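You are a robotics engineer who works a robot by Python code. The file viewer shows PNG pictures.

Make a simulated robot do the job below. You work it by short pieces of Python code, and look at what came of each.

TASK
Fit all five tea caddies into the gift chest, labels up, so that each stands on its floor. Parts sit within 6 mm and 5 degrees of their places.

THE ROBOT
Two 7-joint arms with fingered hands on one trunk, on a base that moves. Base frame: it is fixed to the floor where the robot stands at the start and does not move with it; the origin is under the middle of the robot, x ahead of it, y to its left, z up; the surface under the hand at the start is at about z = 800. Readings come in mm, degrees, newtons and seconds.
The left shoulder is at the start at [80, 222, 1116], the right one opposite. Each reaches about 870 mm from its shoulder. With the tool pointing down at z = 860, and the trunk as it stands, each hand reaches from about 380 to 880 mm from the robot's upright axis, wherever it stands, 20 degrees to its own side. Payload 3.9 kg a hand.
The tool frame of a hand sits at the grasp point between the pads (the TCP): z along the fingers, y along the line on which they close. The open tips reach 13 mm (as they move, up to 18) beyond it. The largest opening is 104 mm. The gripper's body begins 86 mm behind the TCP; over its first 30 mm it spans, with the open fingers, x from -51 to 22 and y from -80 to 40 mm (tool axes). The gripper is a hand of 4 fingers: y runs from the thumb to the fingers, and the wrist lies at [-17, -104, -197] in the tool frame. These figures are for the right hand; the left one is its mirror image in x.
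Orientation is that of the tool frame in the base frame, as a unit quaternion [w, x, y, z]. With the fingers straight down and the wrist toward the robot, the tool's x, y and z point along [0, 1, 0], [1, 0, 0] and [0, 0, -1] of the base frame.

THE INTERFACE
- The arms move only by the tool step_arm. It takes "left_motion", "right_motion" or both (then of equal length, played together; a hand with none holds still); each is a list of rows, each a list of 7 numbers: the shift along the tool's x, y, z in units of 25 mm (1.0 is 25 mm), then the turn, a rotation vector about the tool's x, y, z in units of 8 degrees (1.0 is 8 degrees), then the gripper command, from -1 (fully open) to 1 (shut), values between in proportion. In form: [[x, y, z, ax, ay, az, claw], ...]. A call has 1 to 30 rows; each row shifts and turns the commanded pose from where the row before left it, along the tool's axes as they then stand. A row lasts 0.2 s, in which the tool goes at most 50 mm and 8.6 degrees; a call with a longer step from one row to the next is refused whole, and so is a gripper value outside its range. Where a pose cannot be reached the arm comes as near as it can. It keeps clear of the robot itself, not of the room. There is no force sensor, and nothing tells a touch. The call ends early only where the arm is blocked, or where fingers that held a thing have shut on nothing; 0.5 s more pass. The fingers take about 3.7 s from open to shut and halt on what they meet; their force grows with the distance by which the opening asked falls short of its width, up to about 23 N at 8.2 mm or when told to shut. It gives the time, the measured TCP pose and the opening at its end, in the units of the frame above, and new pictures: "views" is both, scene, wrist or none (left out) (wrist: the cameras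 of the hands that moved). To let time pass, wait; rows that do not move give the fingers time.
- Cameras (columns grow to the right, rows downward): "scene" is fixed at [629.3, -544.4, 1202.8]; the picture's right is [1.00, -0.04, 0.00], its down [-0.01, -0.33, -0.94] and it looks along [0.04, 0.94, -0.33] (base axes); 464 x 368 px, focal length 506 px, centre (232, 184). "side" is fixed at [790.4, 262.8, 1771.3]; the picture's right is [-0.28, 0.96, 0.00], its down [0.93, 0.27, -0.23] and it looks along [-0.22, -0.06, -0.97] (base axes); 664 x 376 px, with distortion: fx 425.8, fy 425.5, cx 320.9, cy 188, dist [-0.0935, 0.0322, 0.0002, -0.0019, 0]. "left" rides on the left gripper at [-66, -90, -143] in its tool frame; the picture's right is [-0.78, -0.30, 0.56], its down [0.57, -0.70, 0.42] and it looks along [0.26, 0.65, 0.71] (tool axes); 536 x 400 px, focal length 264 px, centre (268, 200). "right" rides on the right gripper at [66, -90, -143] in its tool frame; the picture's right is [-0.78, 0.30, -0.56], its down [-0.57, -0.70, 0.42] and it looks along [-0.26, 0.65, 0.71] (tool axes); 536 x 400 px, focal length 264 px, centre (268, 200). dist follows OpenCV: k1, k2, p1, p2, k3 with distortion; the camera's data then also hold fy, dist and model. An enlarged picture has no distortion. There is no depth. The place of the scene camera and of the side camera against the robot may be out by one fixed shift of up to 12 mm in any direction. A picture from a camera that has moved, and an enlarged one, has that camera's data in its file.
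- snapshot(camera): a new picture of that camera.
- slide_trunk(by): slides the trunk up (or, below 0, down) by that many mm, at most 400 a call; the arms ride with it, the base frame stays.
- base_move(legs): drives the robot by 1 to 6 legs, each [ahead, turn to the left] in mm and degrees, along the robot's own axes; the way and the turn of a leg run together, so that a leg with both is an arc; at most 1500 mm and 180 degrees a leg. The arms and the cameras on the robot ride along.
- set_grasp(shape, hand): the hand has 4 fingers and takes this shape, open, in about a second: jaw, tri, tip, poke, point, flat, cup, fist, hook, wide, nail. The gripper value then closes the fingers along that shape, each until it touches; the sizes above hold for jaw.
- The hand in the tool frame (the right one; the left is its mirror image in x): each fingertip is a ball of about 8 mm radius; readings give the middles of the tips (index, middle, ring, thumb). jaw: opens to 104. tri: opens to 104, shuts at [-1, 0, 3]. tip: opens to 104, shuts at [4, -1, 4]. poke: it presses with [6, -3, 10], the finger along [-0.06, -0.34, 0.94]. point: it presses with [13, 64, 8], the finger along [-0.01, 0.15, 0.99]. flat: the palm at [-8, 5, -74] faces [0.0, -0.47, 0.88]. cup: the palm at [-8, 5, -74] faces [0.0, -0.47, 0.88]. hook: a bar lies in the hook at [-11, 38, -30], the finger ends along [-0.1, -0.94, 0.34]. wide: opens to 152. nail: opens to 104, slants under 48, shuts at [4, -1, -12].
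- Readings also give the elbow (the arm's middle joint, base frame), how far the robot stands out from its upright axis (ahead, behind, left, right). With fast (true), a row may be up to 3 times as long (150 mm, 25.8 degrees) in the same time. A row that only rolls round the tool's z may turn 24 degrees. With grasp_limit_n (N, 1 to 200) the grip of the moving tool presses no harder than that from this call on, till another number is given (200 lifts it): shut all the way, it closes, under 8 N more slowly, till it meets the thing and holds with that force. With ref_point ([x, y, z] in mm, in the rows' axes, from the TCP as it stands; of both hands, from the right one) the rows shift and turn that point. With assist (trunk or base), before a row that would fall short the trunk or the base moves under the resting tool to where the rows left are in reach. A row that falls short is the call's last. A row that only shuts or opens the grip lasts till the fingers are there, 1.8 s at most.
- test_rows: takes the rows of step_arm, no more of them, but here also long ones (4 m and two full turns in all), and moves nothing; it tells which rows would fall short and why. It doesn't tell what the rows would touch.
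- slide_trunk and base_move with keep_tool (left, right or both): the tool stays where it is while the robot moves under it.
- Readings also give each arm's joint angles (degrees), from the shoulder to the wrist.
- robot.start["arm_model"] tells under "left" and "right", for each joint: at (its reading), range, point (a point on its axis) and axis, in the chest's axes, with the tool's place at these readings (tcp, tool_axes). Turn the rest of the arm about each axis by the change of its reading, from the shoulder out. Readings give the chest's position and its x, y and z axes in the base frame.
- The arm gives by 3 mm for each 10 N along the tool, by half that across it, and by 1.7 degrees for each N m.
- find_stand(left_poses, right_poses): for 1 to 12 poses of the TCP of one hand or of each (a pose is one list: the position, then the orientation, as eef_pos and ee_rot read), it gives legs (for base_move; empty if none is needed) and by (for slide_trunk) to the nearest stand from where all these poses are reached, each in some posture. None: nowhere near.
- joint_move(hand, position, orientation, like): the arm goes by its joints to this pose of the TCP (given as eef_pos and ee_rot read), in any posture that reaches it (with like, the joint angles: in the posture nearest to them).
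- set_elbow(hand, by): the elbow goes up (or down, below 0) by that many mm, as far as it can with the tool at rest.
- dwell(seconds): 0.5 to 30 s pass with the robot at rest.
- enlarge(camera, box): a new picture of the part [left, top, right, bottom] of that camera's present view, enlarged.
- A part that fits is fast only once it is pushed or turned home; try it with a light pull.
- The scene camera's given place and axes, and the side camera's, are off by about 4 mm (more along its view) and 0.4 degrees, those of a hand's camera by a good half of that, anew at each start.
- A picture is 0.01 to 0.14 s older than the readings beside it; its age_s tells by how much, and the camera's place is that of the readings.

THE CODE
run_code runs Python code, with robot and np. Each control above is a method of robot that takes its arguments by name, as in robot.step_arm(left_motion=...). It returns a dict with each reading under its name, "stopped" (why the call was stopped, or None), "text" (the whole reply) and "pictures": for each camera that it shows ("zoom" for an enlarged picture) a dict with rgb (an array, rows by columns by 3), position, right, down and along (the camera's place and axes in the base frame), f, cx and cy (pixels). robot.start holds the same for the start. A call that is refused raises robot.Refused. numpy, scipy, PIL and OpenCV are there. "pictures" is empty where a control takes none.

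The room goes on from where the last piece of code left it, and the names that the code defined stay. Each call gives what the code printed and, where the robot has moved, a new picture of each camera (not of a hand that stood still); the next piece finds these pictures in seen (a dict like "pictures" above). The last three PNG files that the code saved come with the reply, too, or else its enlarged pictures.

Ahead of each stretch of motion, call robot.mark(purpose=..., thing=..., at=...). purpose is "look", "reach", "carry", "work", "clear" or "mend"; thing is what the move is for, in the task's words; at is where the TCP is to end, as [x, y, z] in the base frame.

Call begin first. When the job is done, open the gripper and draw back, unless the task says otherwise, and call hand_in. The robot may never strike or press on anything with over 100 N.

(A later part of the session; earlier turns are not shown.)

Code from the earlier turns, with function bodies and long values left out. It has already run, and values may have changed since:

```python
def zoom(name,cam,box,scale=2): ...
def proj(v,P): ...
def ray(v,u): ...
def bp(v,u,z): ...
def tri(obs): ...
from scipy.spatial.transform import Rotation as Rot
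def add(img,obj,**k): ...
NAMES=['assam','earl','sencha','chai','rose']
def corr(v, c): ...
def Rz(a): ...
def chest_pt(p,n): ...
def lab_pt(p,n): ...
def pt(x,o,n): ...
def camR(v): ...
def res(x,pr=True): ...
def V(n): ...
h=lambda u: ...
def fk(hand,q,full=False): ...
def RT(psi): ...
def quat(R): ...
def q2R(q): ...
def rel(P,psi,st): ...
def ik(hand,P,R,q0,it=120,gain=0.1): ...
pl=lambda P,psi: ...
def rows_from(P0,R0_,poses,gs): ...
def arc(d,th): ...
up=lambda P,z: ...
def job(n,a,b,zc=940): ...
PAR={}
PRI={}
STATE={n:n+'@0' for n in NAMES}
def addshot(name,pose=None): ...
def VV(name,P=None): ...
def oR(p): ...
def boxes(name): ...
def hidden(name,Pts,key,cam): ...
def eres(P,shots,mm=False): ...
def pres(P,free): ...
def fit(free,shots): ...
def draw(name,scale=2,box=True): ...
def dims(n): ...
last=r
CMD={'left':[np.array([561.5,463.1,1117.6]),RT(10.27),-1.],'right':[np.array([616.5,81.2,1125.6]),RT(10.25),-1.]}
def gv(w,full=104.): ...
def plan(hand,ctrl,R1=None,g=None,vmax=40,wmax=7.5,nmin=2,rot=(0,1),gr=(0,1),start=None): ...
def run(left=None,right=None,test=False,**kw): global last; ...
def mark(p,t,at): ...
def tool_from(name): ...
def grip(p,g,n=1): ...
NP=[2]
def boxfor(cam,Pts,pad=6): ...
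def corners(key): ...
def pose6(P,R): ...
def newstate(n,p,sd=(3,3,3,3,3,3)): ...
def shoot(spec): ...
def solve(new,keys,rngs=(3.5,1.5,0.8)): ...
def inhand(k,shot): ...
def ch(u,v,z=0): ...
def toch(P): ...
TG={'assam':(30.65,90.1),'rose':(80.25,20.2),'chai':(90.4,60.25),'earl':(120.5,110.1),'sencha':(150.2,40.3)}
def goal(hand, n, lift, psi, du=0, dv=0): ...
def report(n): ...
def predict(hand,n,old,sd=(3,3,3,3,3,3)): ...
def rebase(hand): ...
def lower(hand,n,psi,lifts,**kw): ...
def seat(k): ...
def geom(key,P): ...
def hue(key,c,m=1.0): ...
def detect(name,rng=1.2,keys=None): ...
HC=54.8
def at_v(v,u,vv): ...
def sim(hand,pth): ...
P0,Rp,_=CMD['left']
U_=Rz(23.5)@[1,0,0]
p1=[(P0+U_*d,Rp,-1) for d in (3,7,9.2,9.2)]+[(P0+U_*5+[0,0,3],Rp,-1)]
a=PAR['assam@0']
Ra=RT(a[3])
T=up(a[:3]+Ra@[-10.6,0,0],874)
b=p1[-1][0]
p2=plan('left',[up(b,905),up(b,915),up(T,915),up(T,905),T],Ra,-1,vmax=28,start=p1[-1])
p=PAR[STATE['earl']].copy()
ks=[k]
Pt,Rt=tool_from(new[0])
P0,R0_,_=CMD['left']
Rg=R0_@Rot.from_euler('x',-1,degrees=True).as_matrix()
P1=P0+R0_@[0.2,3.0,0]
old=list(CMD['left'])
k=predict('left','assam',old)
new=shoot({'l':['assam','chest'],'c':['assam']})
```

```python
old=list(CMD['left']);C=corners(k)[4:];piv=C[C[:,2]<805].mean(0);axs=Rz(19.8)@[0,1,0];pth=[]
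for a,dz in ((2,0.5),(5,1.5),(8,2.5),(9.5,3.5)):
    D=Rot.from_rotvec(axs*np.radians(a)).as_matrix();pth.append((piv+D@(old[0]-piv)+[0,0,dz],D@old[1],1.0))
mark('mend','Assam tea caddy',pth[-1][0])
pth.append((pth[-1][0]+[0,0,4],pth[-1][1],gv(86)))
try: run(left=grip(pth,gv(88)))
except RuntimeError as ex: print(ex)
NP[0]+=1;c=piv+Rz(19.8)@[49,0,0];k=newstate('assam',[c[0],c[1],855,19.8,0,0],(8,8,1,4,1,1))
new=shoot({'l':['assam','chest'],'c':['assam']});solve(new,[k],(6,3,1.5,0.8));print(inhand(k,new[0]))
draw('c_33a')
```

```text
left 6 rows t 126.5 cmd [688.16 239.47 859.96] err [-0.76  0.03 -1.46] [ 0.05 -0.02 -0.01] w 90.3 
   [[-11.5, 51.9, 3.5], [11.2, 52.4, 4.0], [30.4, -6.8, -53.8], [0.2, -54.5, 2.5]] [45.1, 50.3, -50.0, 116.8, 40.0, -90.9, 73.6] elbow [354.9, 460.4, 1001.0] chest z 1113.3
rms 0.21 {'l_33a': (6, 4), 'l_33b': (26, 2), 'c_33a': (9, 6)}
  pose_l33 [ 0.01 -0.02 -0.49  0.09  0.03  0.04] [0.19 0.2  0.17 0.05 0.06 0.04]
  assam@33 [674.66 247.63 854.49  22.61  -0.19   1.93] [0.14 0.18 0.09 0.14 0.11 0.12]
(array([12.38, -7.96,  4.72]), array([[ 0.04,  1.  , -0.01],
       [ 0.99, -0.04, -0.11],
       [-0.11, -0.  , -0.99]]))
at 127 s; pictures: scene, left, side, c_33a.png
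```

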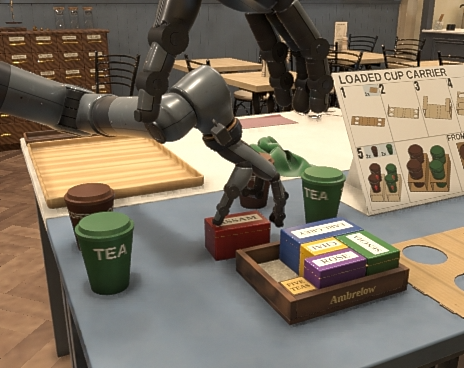

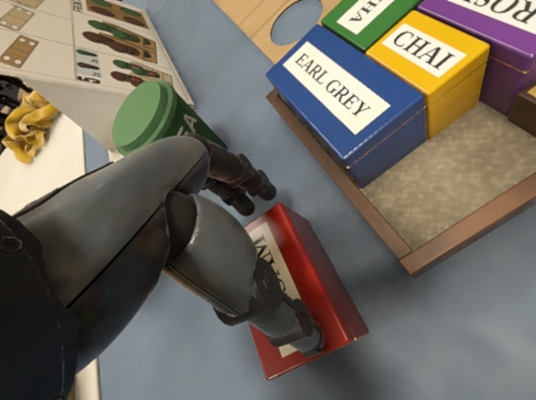

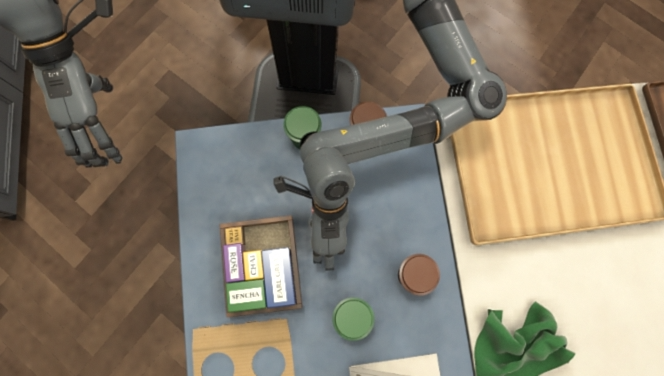

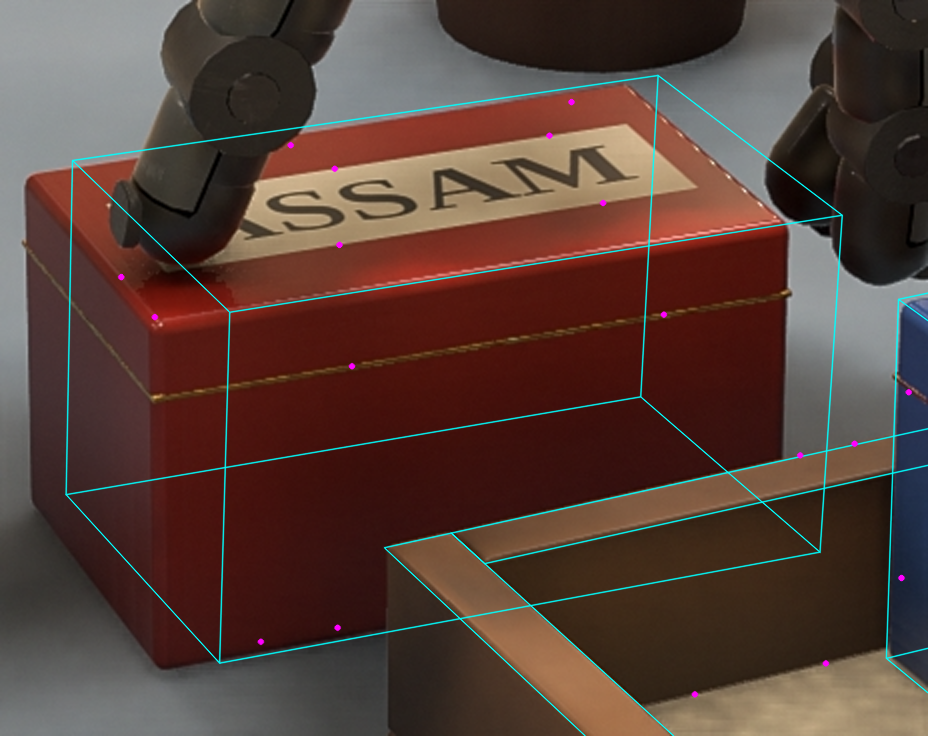

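```python
PAR[k]=np.array([666,243,855,19.8,0,0.]);PRI[k]=(PAR[k].copy(),np.array([4,4,.5,2,.3,.3]));solve(new,[k],(3,1.5,0.8))
a=PAR[k];Ra=RT(a[3]-90)@Rot.from_euler('x',-3,degrees=True).as_matrix();T=up(a[:3]+Ra@[-0.4,1.2,0],872);P0=CMD['left'][0]
p1=[(P0+[0,0,d],CMD['left'][1],CMD['left'][2]) for d in (6,18,30)]
p2=plan('left',[up(P0,902),up(T,902),T],Ra,gv(78),wmax=8.3,start=p1[-1])
print(np.array([x[0] for x in p2]))
mark('reach','Assam tea caddy',up(T,852))
run(left=p1+p2,test=True)
NP[0]+=1;k=newstate('assam',PAR[k],(3,3,.5,2,.3,.3))
new=shoot({'l':['assam','chest'],'c':['assam'],'r':['assam','chest']});solve(new,[k]);print(tool_from(new[0])[0],inhand(k,new[0]))
zoom('c_34x','scene',[185,175,295,265]);addshot('c_34x');draw('c_34x',3);draw('l_34a')
Pt,Rt=tool_from(new[0]);print(proj(VV('c_34x'),np.array(last['left_fingertips'])@Rt.T+Pt)*3,np.array(last['left_fingertips'])@Rt.T+Pt)
```

```text
rms 0.12 {'l_33a': (11, 9), 'l_33b': (28, 4), 'c_33a': (14, 11)}
  pose_l33 [ 0.17  0.12 -0.46  0.12  0.   -0.  ] [0.18 0.15 0.1  0.04 0.05 0.02]
  assam@33 [666.78 243.47 855.11  19.26   0.     0.05] [0.05 0.1  0.06 0.09 0.09 0.08]
[[688.08 239.48 891.18]
 [687.43 239.56 893.51]
 [685.12 239.86 896.26]
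 [681.74 240.29 897.46]
 [678.17 240.75 897.01]
 [674.99 241.15 895.29]
 [672.4  241.48 892.75]
 [670.42 241.74 889.7 ]
 [668.95 241.93 886.37]
 [667.93 242.06 882.87]
 [667.27 242.14 879.28]
 [666.91 242.19 875.65]
 [666.81 242.2  873.22]
 [666.8  242.2  872.  ]]
left 17 rows t 130.4 cmd [666.8 242.2 872. ] err [-0.4 -1.  -0.1] [-0.08 -0.32 -0.14] w 78.4 
   [[-10.7, 46.7, 4.0], [10.5, 47.0, 3.2], [30.4, -6.8, -53.8], [0.0, -48.2, 2.6]] [40.6, 59.1, -35.0, 109.0, 95.4, -68.8, -36.0] elbow [321.0, 491.6, 1020.0] chest z 1113.5
rms 0.11 {'l_34a': (8, 7), 'l_34b': (18, 6), 'c_34a': (13, 11), 'r_34a': (15, 10), 'r_34b': (38, 2)}
  pose_l34 [ 0.55 -0.13  0.68  0.03  0.02 -0.03] [0.26 0.25 0.16 0.05 0.06 0.07]
  pose_r34 [-1.45  0.93 -0.05 -0.01 -0.   -0.02] [0.33 0.38 0.3  0.04 0.04 0.02]
  assam@34 [666.76 243.43 855.12  19.16   0.03  -0.01] [0.04 0.1  0.06 0.06 0.07 0.06]
[665.46 240.87 870.55] (array([ 2.04, -2.81, 15.31]), array([[ 1.  ,  0.  ,  0.  ],
       [ 0.  , -1.  ,  0.05],
       [ 0.  , -0.05, -1.  ]]))
[[711.02 607.41]
 [862.28 577.98]
 [833.62  37.66]
 [529.01 370.03]] [[670.8  193.12 869.04]
 [690.9  199.86 869.9 ]
 [690.87 259.98 923.98]
 [649.66 286.19 865.38]]
at 130 s; pictures: scene, left, side, c_34x.png, l_34a.png
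```

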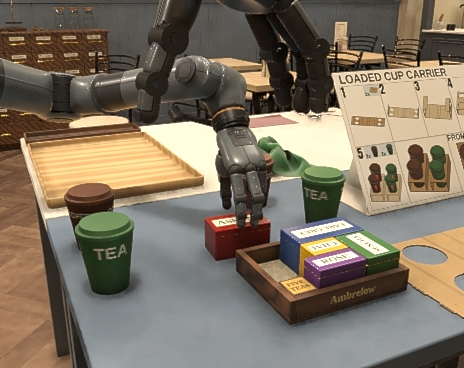

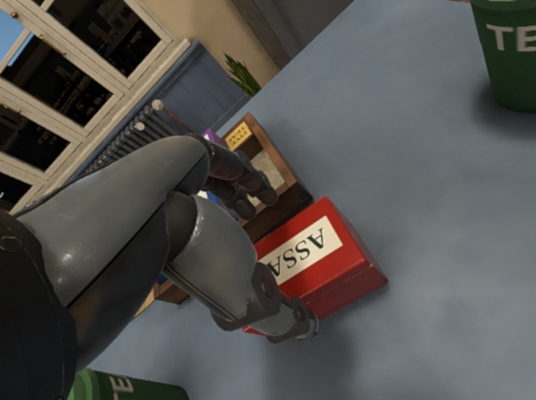

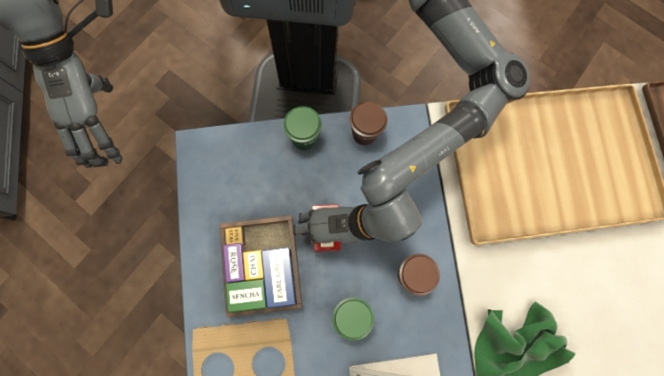

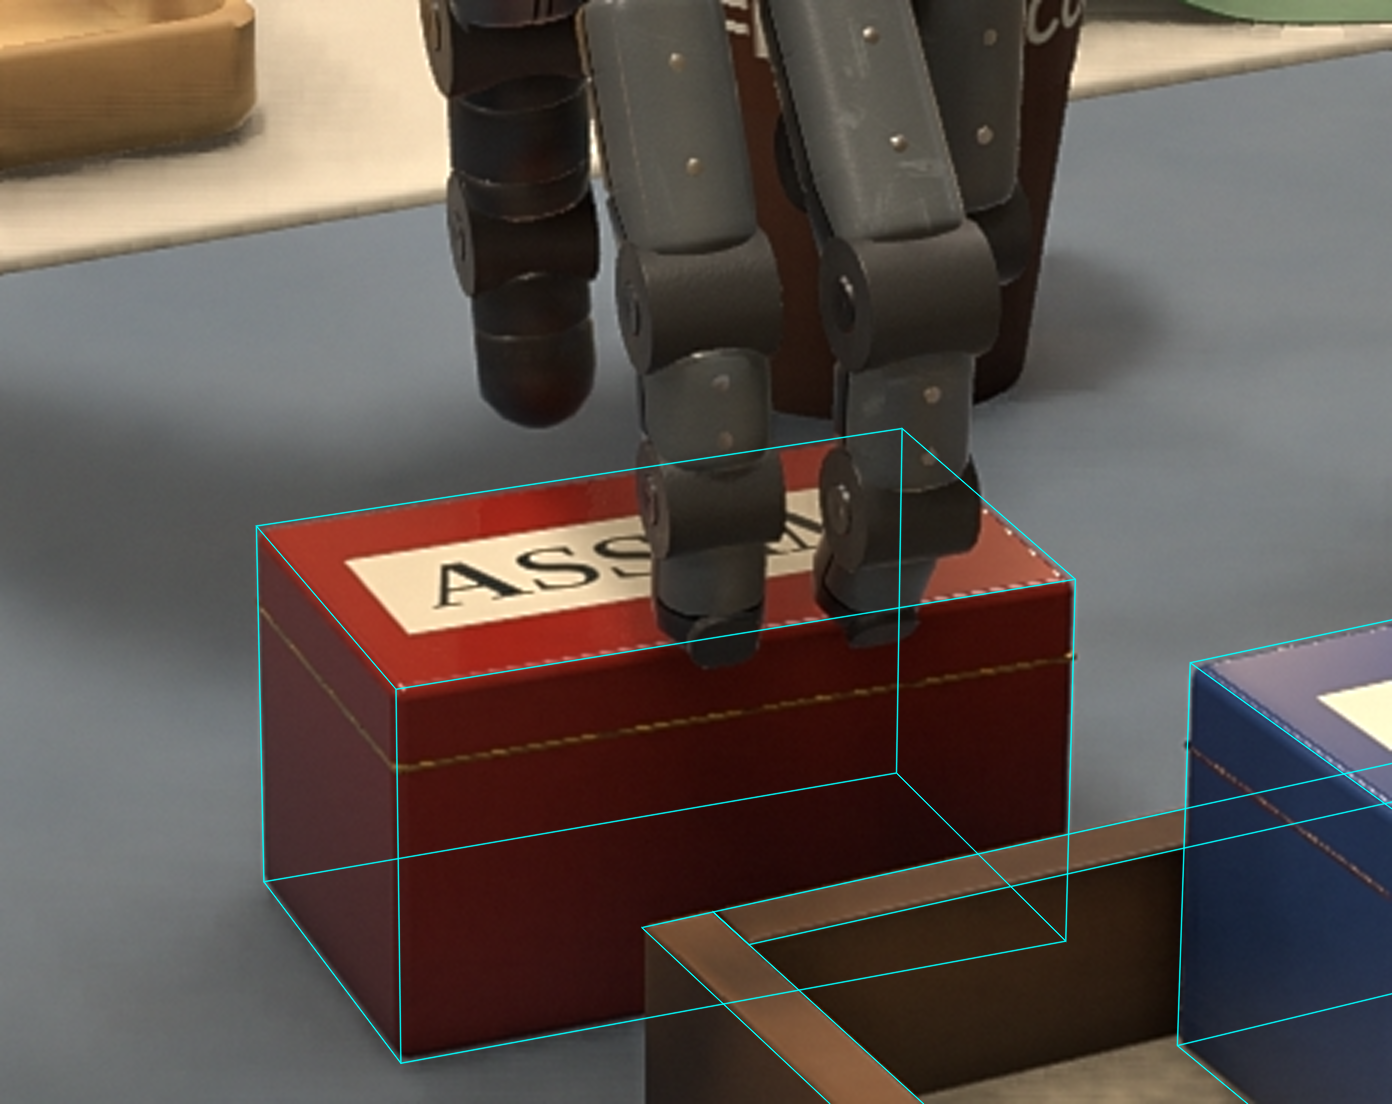

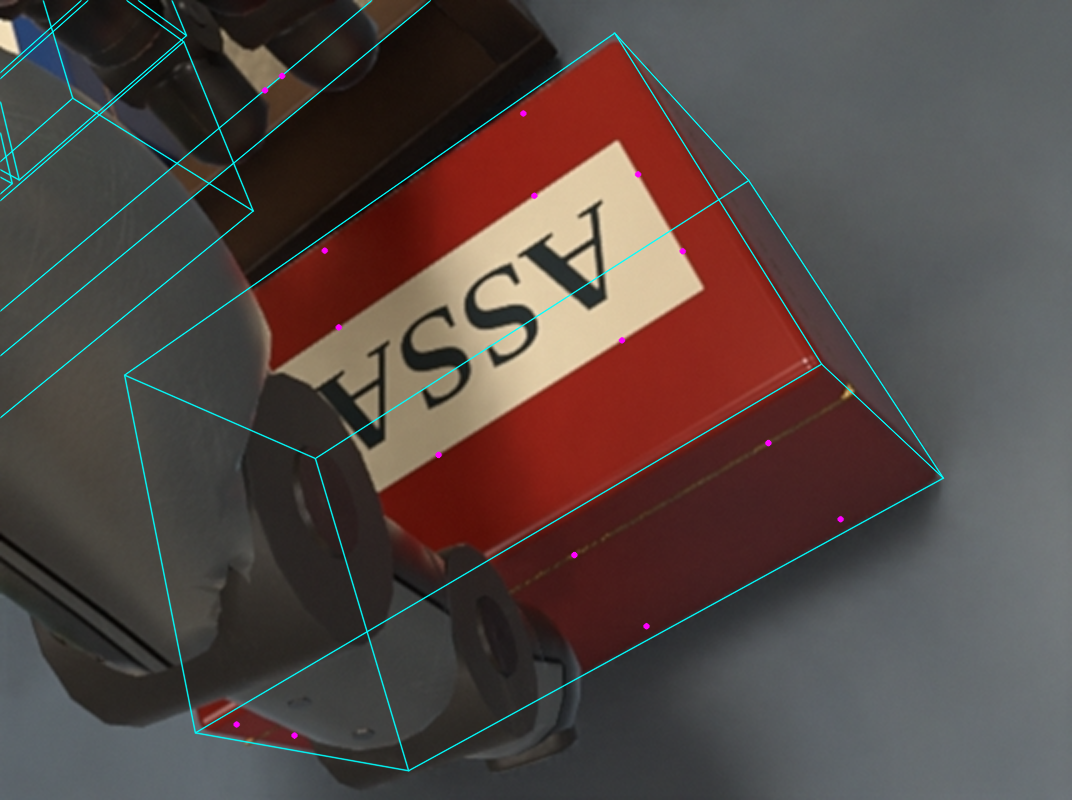

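```python
P0,Rg,g=CMD['left'];P1=P0+RT(-70.8)@[1.7,-0.7,20.2]
run(left=grip(plan('left',[P1],vmax=9),1.0),grasp_limit_n=15)
NP[0]+=1;k=newstate('assam',PAR[k])
new=shoot({'l':['assam','chest'],'c':['assam']});solve(new,[k]);print(tool_from(new[0])[0],inhand(k,new[0]))
old=list(CMD['left']);mark('carry','Assam tea caddy',goal('left','assam',16,23.5)[0])
run(left=[(old[0]+[0,0,d],old[1],1.0) for d in (2,5,8)])
k=predict('left','assam',old)
new=shoot({'l':['assam','chest'],'c':['assam']});solve(new,[k]);print(inhand(k,new[0]));print(corners(k)[4:,2])
draw(new[-1])
```

```text
left 5 rows t 133.3 cmd [668.17 243.42 851.8 ] err [-0.87 -1.22 -0.2 ] [ 0.23 -0.15  0.1 ] w 51.8 
   [[-9.9, 33.3, 4.2], [11.5, 33.9, 3.7], [29.6, -6.6, -59.0], [0.5, -36.0, 3.2]] [39.5, 58.1, -36.2, 107.7, 94.0, -67.5, -37.5] elbow [317.6, 488.8, 1015.1] chest z 1113.5
rms 0.11 {'l_35a': (7, 7), 'l_35b': (18, 5), 'c_35a': (13, 11)}
  pose_l35 [ 0.07 -0.32  1.24 -0.1   0.04 -0.09] [0.22 0.32 0.2  0.06 0.05 0.06]
  assam@35 [666.73 244.23 855.19  18.85  -0.12  -0.04] [0.05 0.17 0.08 0.09 0.09 0.07]
[667.07 242.85 850.36] (array([ 0.14, -1.17, -4.9 ]), array([[ 1.  ,  0.01,  0.  ],
       [ 0.01, -1.  ,  0.05],
       [ 0.  , -0.05, -1.  ]]))
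left 3 rows t 134.3 cmd [668.17 243.42 859.8 ] err [ 0.93  0.48 -1.9 ] [ 0.11 -0.06 -0.15] w 51.7 
   [[-9.9, 33.3, 4.2], [11.5, 33.9, 3.7], [30.1, -5.3, -64.4], [0.2, -35.5, 3.3]] [39.9, 58.3, -35.7, 107.9, 94.5, -68.1, -37.2] elbow [319.1, 489.0, 1017.5] chest z 1113.5
rms 0.11 {'l_36a': (8, 7), 'l_36b': (17, 5), 'c_36a': (13, 11)}
  pose_l36 [-0.31 -0.49  1.46 -0.04 -0.01 -0.06] [0.22 0.28 0.19 0.05 0.06 0.07]
  assam@36 [667.26 243.85 861.86  18.81  -0.33  -0.15] [0.05 0.14 0.07 0.09 0.09 0.07]
(array([ 0.11, -1.15, -4.87]), array([[ 1.  ,  0.01,  0.  ],
       [ 0.01, -1.  ,  0.05],
       [ 0.  , -0.05, -1.  ]]))
[807.21 807.27 806.91 806.85]
at 134 s; pictures: scene, left, side, c_36a.png
```

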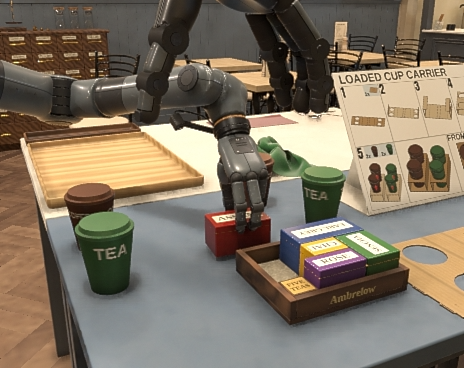

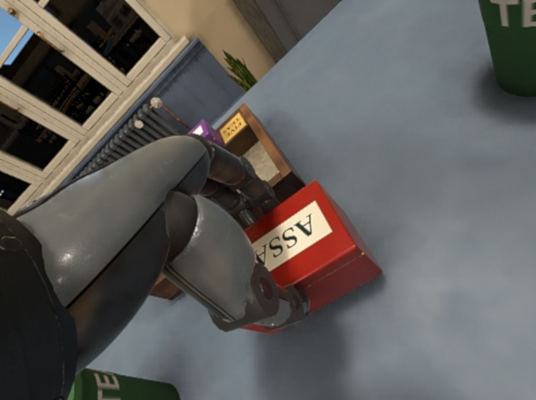

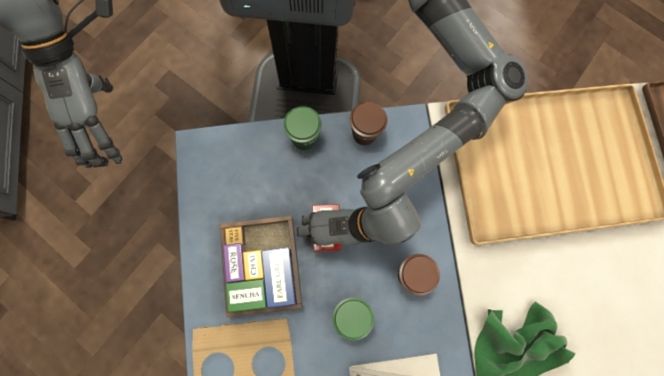

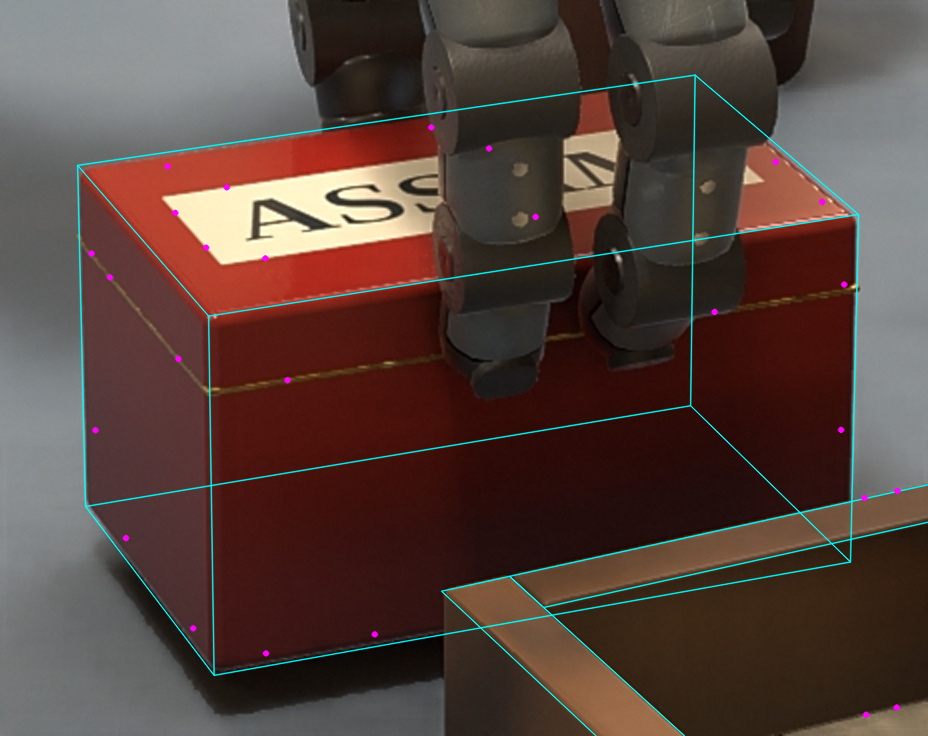

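```python
old=list(CMD['left']);P,R=goal('left','assam',36,23.5,du=-3.5,dv=2.5);P0=old[0]
pth=plan('left',[up(P0,930),up(P0,945),up(P,950),up(P,945),up(P,935),P],R,vmax=24,wmax=8,rot=(.1,.8))
print(np.array([[*toch(x[0]),np.degrees(np.arctan2(x[1][1,1],x[1][0,1]))] for x in pth]))
run(left=pth,test=True)
k=predict('left','assam',old)
SP={'l':['assam','chest'],'r':['assam','chest'],'c':['assam','chest'],'s':['chest']}
new=shoot(SP);solve(new,[k]);report('assam');print(inhand(k,new[0]))
for n in new:
    if n[-1]=='a' and n[0] in 'lc': draw(n)
```

```text
[[ 28.96 221.52 863.99 -70.74]
 [ 28.96 221.44 872.37 -70.74]
 [ 28.95 220.83 884.92 -68.35]
 [ 28.93 218.86 897.31 -60.4 ]
 [ 28.89 214.47 909.05 -52.44]
 [ 28.81 207.02 919.12 -44.48]
 [ 28.7  197.14 926.84 -36.53]
 [ 28.58 185.91 932.45 -28.57]
 [ 28.45 174.02 936.48 -20.62]
 [ 28.32 161.78 939.32 -12.66]
 [ 28.19 149.36 941.21  -4.71]
 [ 28.05 136.84 942.21   3.25]
 [ 27.92 124.28 942.22  11.2 ]
 [ 27.79 111.81 940.74  19.15]
 [ 27.66 100.3  935.97  23.93]
 [ 27.6   94.34 925.24  23.93]
 [ 27.59  93.46 912.72  23.93]
 [ 27.59  93.43 904.34  23.93]
 [ 27.59  93.43 900.15  23.93]]
left 19 rows t 138.4 cmd [717.94 125.38 900.15] err [ 0.26  0.42 -1.55] [-0.03 -0.01 -0.  ] w 51.9 
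   [[-9.9, 33.3, 4.2], [11.5, 33.9, 3.7], [30.1, -5.3, -64.4], [0.2, -35.5, 3.3]] [57.6, 33.2, -60.4, 110.6, 27.2, -100.7, 87.3] elbow [427.5, 383.4, 1003.2] chest z 1113.6
rms 0.16 {'l_37a': (20, 8), 'l_37b': (36, 9), 'r_37a': (27, 11), 'r_37b': (36, 11), 'c_37a': (26, 12), 'c_37b': (43, 12), 's_37a': (33, 8)}
  pose_l37 [ 0.03 -0.36  0.19 -0.04 -0.13 -0.07] [0.18 0.14 0.09 0.04 0.04 0.03]
  pose_r37 [-0.75  1.19  0.27 -0.   -0.09  0.02] [0.3  0.27 0.23 0.03 0.04 0.03]
  assam@37 [716.05 124.15 903.42 113.45  -0.1   -0.1 ] [0.04 0.05 0.04 0.05 0.04 0.06]
assam top off [-5.04  2.85] bottom off [-4.99  2.73] lift 37.20 yaw -0.02 tilt uv [-0.13 -0.05] 
   bottom u [-3.71 -3.67 54.49 54.53] v [ 43.86  43.89 141.96 141.99]
(array([ 0.1 , -1.03, -4.58]), array([[ 1.  ,  0.01,  0.  ],
       [ 0.01, -1.  ,  0.05],
       [ 0.  , -0.05, -1.  ]]))
at 138 s; pictures: scene, left, side, l_37a.png, c_37a.png
```

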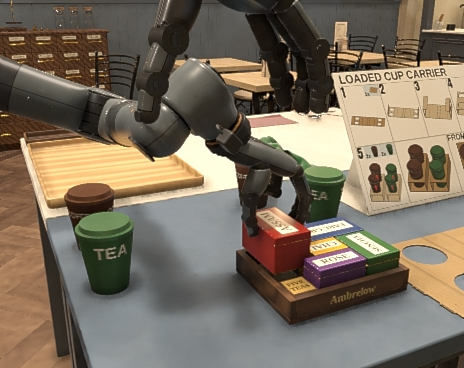

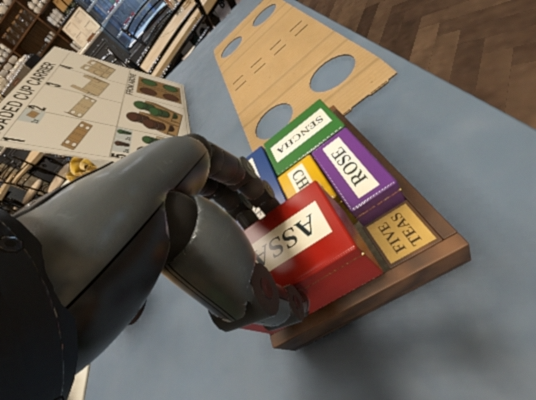

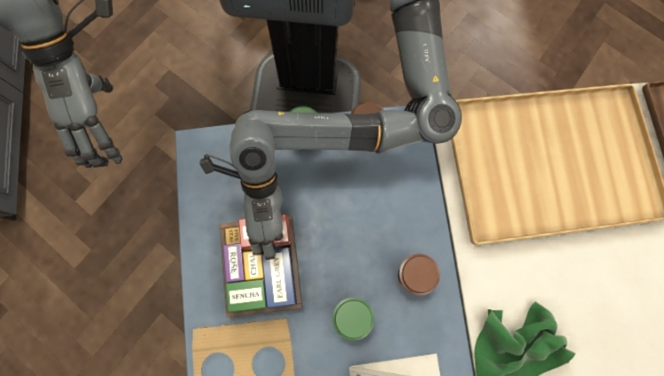

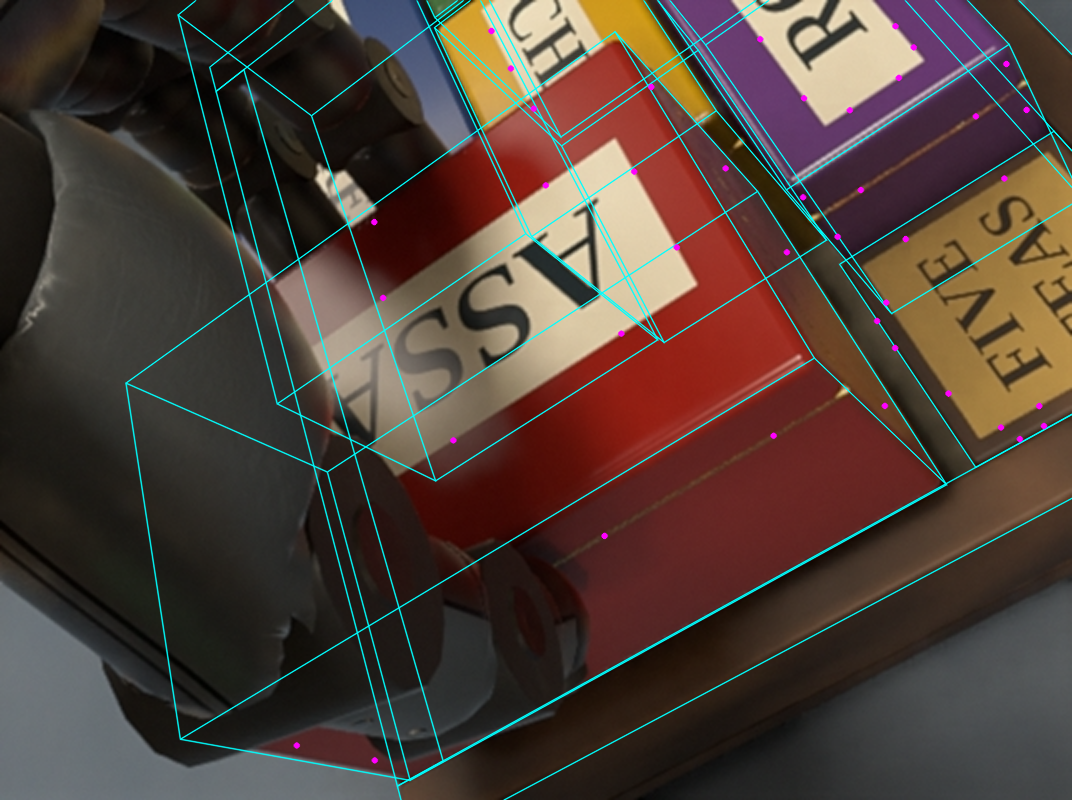

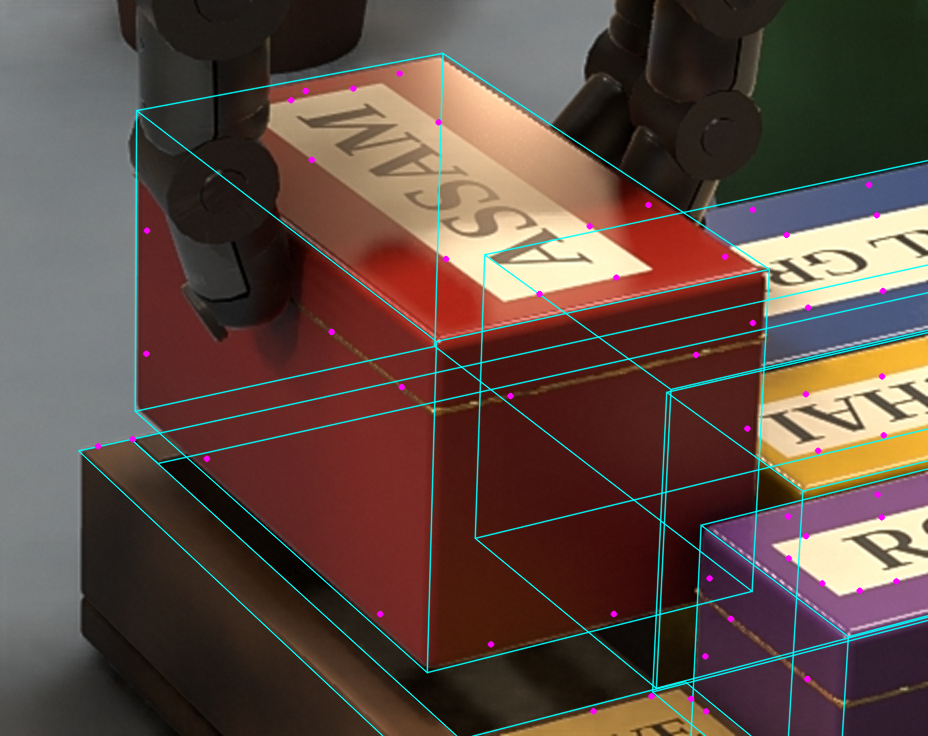

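```python
old=list(CMD['left']);d=Rz(23.5)@[5.0,-2.75,0]
run(left=[(old[0]+d*s-[0,0,z],old[1],1.0) for s,z in ((.5,2),(1,5),(1,7.5))]);k=predict('left','assam',old)
new=shoot(SP);solve(new,[k]);report('assam');print(inhand(k,new[0])[0])
C=toch(corners(k))[4:]
if C[:,1].min()>40.4 and C[:,1].max()<140.0 and C[:,0].min()>0.6 and C[:,0].max()<60.4:
    old=list(CMD['left']);l0=PAR[k][2]-HC-PAR['chest'][7]
    run(left=[(old[0]+[0,0,l-l0],old[1],1.0) for l in (27.5,24.5,21,18,16)]);k=predict('left','assam',old)
    new=shoot(SP);solve(new,[k]);report('assam');print(inhand(k,new[0])[0])
for n in new:
    if n[-1]=='a' and n[0] in 'lcr': draw(n,box=n[0]=='c')
```

```text
left 3 rows t 139.3 cmd [723.62 124.86 892.65] err [-0.72 -0.76 -1.55] [-0.03 -0.01 -0.  ] w 51.9 
   [[-9.9, 33.3, 4.2], [11.5, 33.9, 3.7], [30.1, -5.3, -64.4], [0.2, -35.5, 3.3]] [57.4, 32.7, -61.0, 108.8, 26.7, -99.2, 87.1] elbow [429.3, 376.9, 1001.4] chest z 1113.6
rms 0.15 {'l_38a': (20, 9), 'l_38b': (33, 9), 'r_38a': (28, 11), 'r_38b': (35, 10), 'c_38a': (26, 12), 'c_38b': (43, 12), 's_38a': (30, 6)}
  pose_l38 [-0.09 -0.    0.38 -0.09 -0.08  0.16] [0.18 0.15 0.09 0.04 0.05 0.03]
  pose_r38 [-0.09  0.45  0.01 -0.07 -0.15 -0.02] [0.31 0.29 0.24 0.03 0.04 0.03]
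  assam@38 [722.25 124.1  895.64 113.45  -0.16   0.09] [0.04 0.05 0.04 0.05 0.05 0.06]
assam top off [0.63 0.33] bottom off [0.48 0.22] lift 29.43 yaw -0.02 tilt uv [-0.11  0.15] 
   bottom u [ 1.76  1.8  59.96 60.  ] v [ 41.36  41.39 139.46 139.49]
[ 0.07 -1.15 -4.78]
left 5 rows t 140.6 cmd [723.62 124.86 879.23] err [ 0.58 -0.16 -2.73] [ 0.07 -0.07 -0.  ] w 51.9 
   [[-9.9, 33.3, 4.2], [11.5, 33.9, 3.7], [30.1, -5.3, -64.4], [0.2, -35.5, 3.3]] [56.4, 32.5, -62.1, 108.2, 25.3, -97.9, 87.6] elbow [427.1, 382.9, 999.2] chest z 1113.6
rms 0.13 {'l_39a': (17, 6), 'l_39b': (32, 6), 'r_39a': (23, 8), 'r_39b': (32, 8), 'c_39a': (25, 9), 'c_39b': (40, 9), 's_39a': (28, 4)}
  pose_l39 [-0.49  0.39 -0.11 -0.07  0.02 -0.03] [0.19 0.15 0.08 0.04 0.05 0.03]
  pose_r39 [-0.61  0.71 -0.21 -0.04 -0.08 -0.04] [0.33 0.34 0.28 0.03 0.04 0.03]
  assam@39 [722.15 123.81 881.57 113.5   -0.04  -0.12] [0.04 0.05 0.04 0.06 0.06 0.08]
assam top off [0.43 0.11] bottom off [0.52 0.02] lift 15.35 yaw 0.02 tilt uv [-0.09 -0.1 ] 
   bottom u [ 1.8   1.84 60.   60.04] v [ 41.16  41.18 139.26 139.28]
[ 0.18 -1.   -4.52]
at 141 s; pictures: scene, left, side, l_39a.png, r_39a.png, c_39a.png
```

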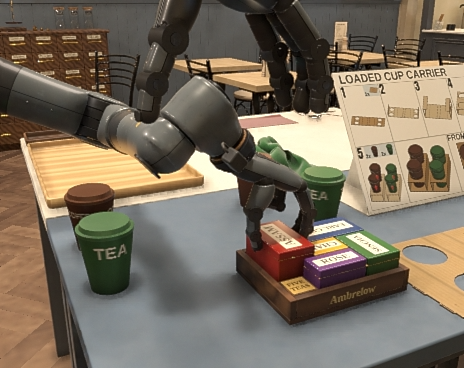

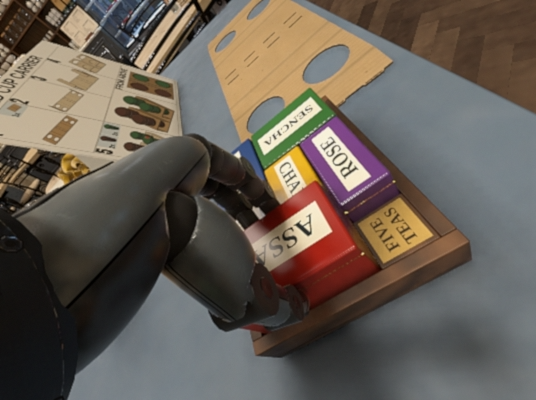

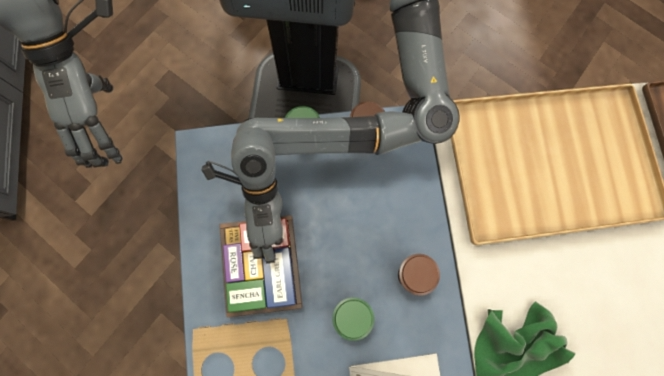

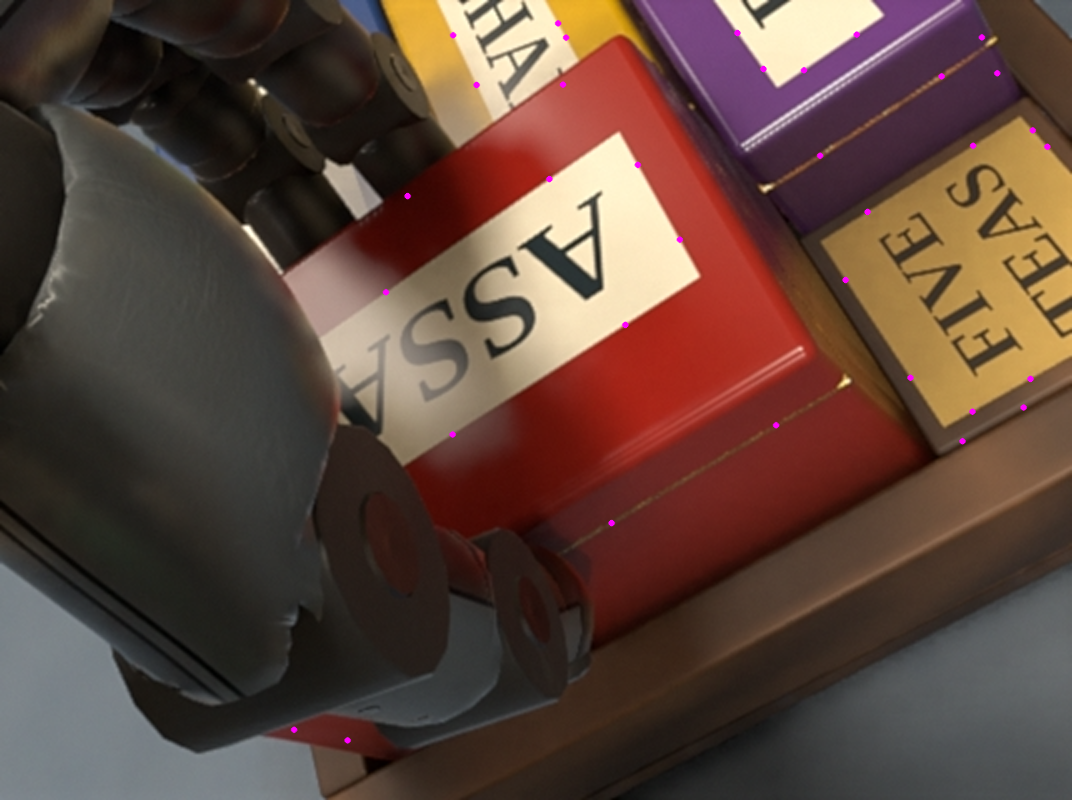

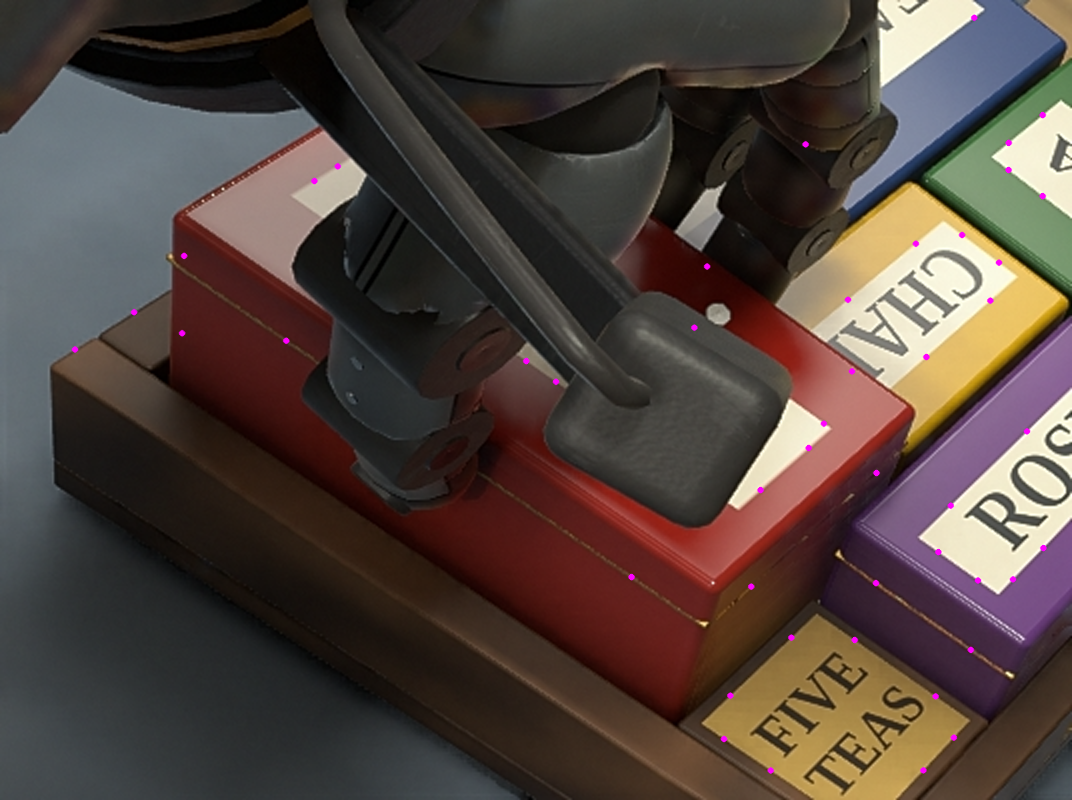

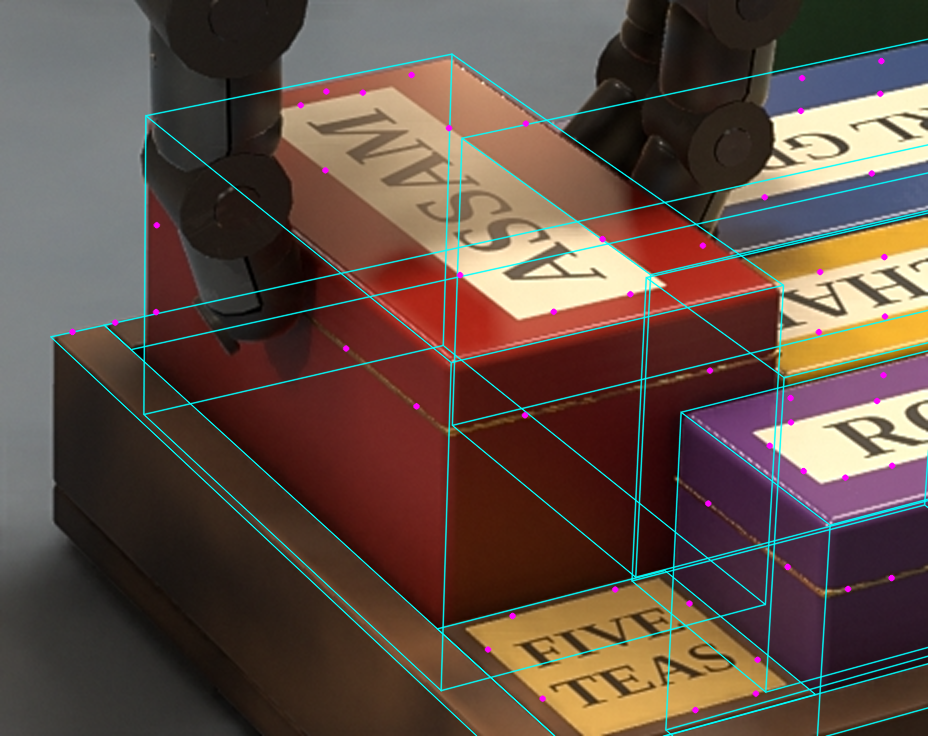

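```python
P,R,_=CMD['left'];mark('clear','Assam tea caddy',P)
try: run(left=[(P,R,gv(w)) for w in (56,60,68)])
except RuntimeError as ex: print(ex)
NP[0]+=1;ks=[]
for n in NAMES: ks.append(newstate(n,PAR[STATE[n]]));seat(ks[-1]);PRI[ks[-1]]=(PAR[ks[-1]].copy(),np.ones(6)*3)
new=shoot(SP);solve(new,ks)
for n in NAMES: report(n)
draw('c_40b');draw('l_40b',box=False)
```

```text
left 3 rows t 142.0 cmd [723.62 124.86 879.23] err [-0.62 -0.86 -1.83] [ 0.07 -0.07 -0.  ] w 66.5 
   [[-11.3, 40.4, 3.9], [11.5, 41.8, 3.8], [29.8, -7.4, -55.4], [0.2, -42.5, 3.4]] [56.4, 32.5, -62.0, 108.3, 25.4, -97.9, 87.6] elbow [427.1, 382.9, 999.2] chest z 1113.6
rms 0.10 {'l_40a': (17, 12), 'l_40b': (34, 28), 'r_40a': (23, 18), 'r_40b': (31, 26), 'c_40a': (25, 20), 'c_40b': (40, 35), 's_40a': (26, 21)}
  pose_l40 [-0.14  0.68 -0.73 -0.04  0.03  0.02] [0.23 0.18 0.09 0.05 0.06 0.04]
  pose_r40 [-0.79  1.03 -0.13 -0.02 -0.07  0.01] [0.39 0.41 0.32 0.04 0.05 0.04]
  assam@40 [722.13 124.59 866.02 113.6    0.12  -0.08] [0.04 0.05 0.05 0.06 0.06 0.11]
  earl@40 [ 797.26  177.39  866.08 -156.3     0.2     0.12] [0.06 0.07 0.06 0.08 0.16 0.1 ]
  sencha@40 [852.26 124.67 866.03 113.51   0.08   0.05] [0.06 0.06 0.06 0.15 0.12 0.16]
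  chai@40 [ 788.62  119.75  866.06 -156.63    0.05   -0.06] [0.05 0.06 0.05 0.14 0.24 0.14]
  rose@40 [795.21  78.49 866.14  23.69   0.3   -0.02] [0.04 0.05 0.05 0.08 0.14 0.09]
assam top off [0.71 0.83] bottom off [0.82 0.9 ] lift -0.20 yaw 0.12 tilt uv [ 0.07 -0.12] 
   bottom u [ 2.02  2.23 60.22 60.43] v [ 41.99  42.11 140.09 140.21]
earl top off [-0.14 -0.47] bottom off [-0.17 -0.24] lift -0.13 yaw 0.23 tilt uv [0.23 0.03] 
   bottom u [ 61.87  62.1  179.97 180.2 ] v [ 80.42  80.89 138.62 139.09]
sencha top off [ 0.31 -1.04] bottom off [ 0.29 -0.95] lift -0.18 yaw 0.04 tilt uv [0.09 0.01] 
   bottom u [121.37 121.42 179.57 179.62] v [ 0.23  0.27 78.43 78.47]
chai top off [-0.23 -0.15] bottom off [-0.16 -0.13] lift -0.16 yaw -0.11 tilt uv [ 0.02 -0.07] 
   bottom u [ 61.11  61.18 119.31 119.38] v [40.91 41.02 79.21 79.32]
rose top off [-0.52 -0.72] bottom off [-0.38 -0.46] lift -0.08 yaw 0.21 tilt uv [ 0.27 -0.14] 
   bottom u [ 40.75  40.89 118.95 119.09] v [ 0.59  0.88 38.89 39.18]
at 142 s; pictures: scene, left, side, c_40b.png, l_40b.png
```

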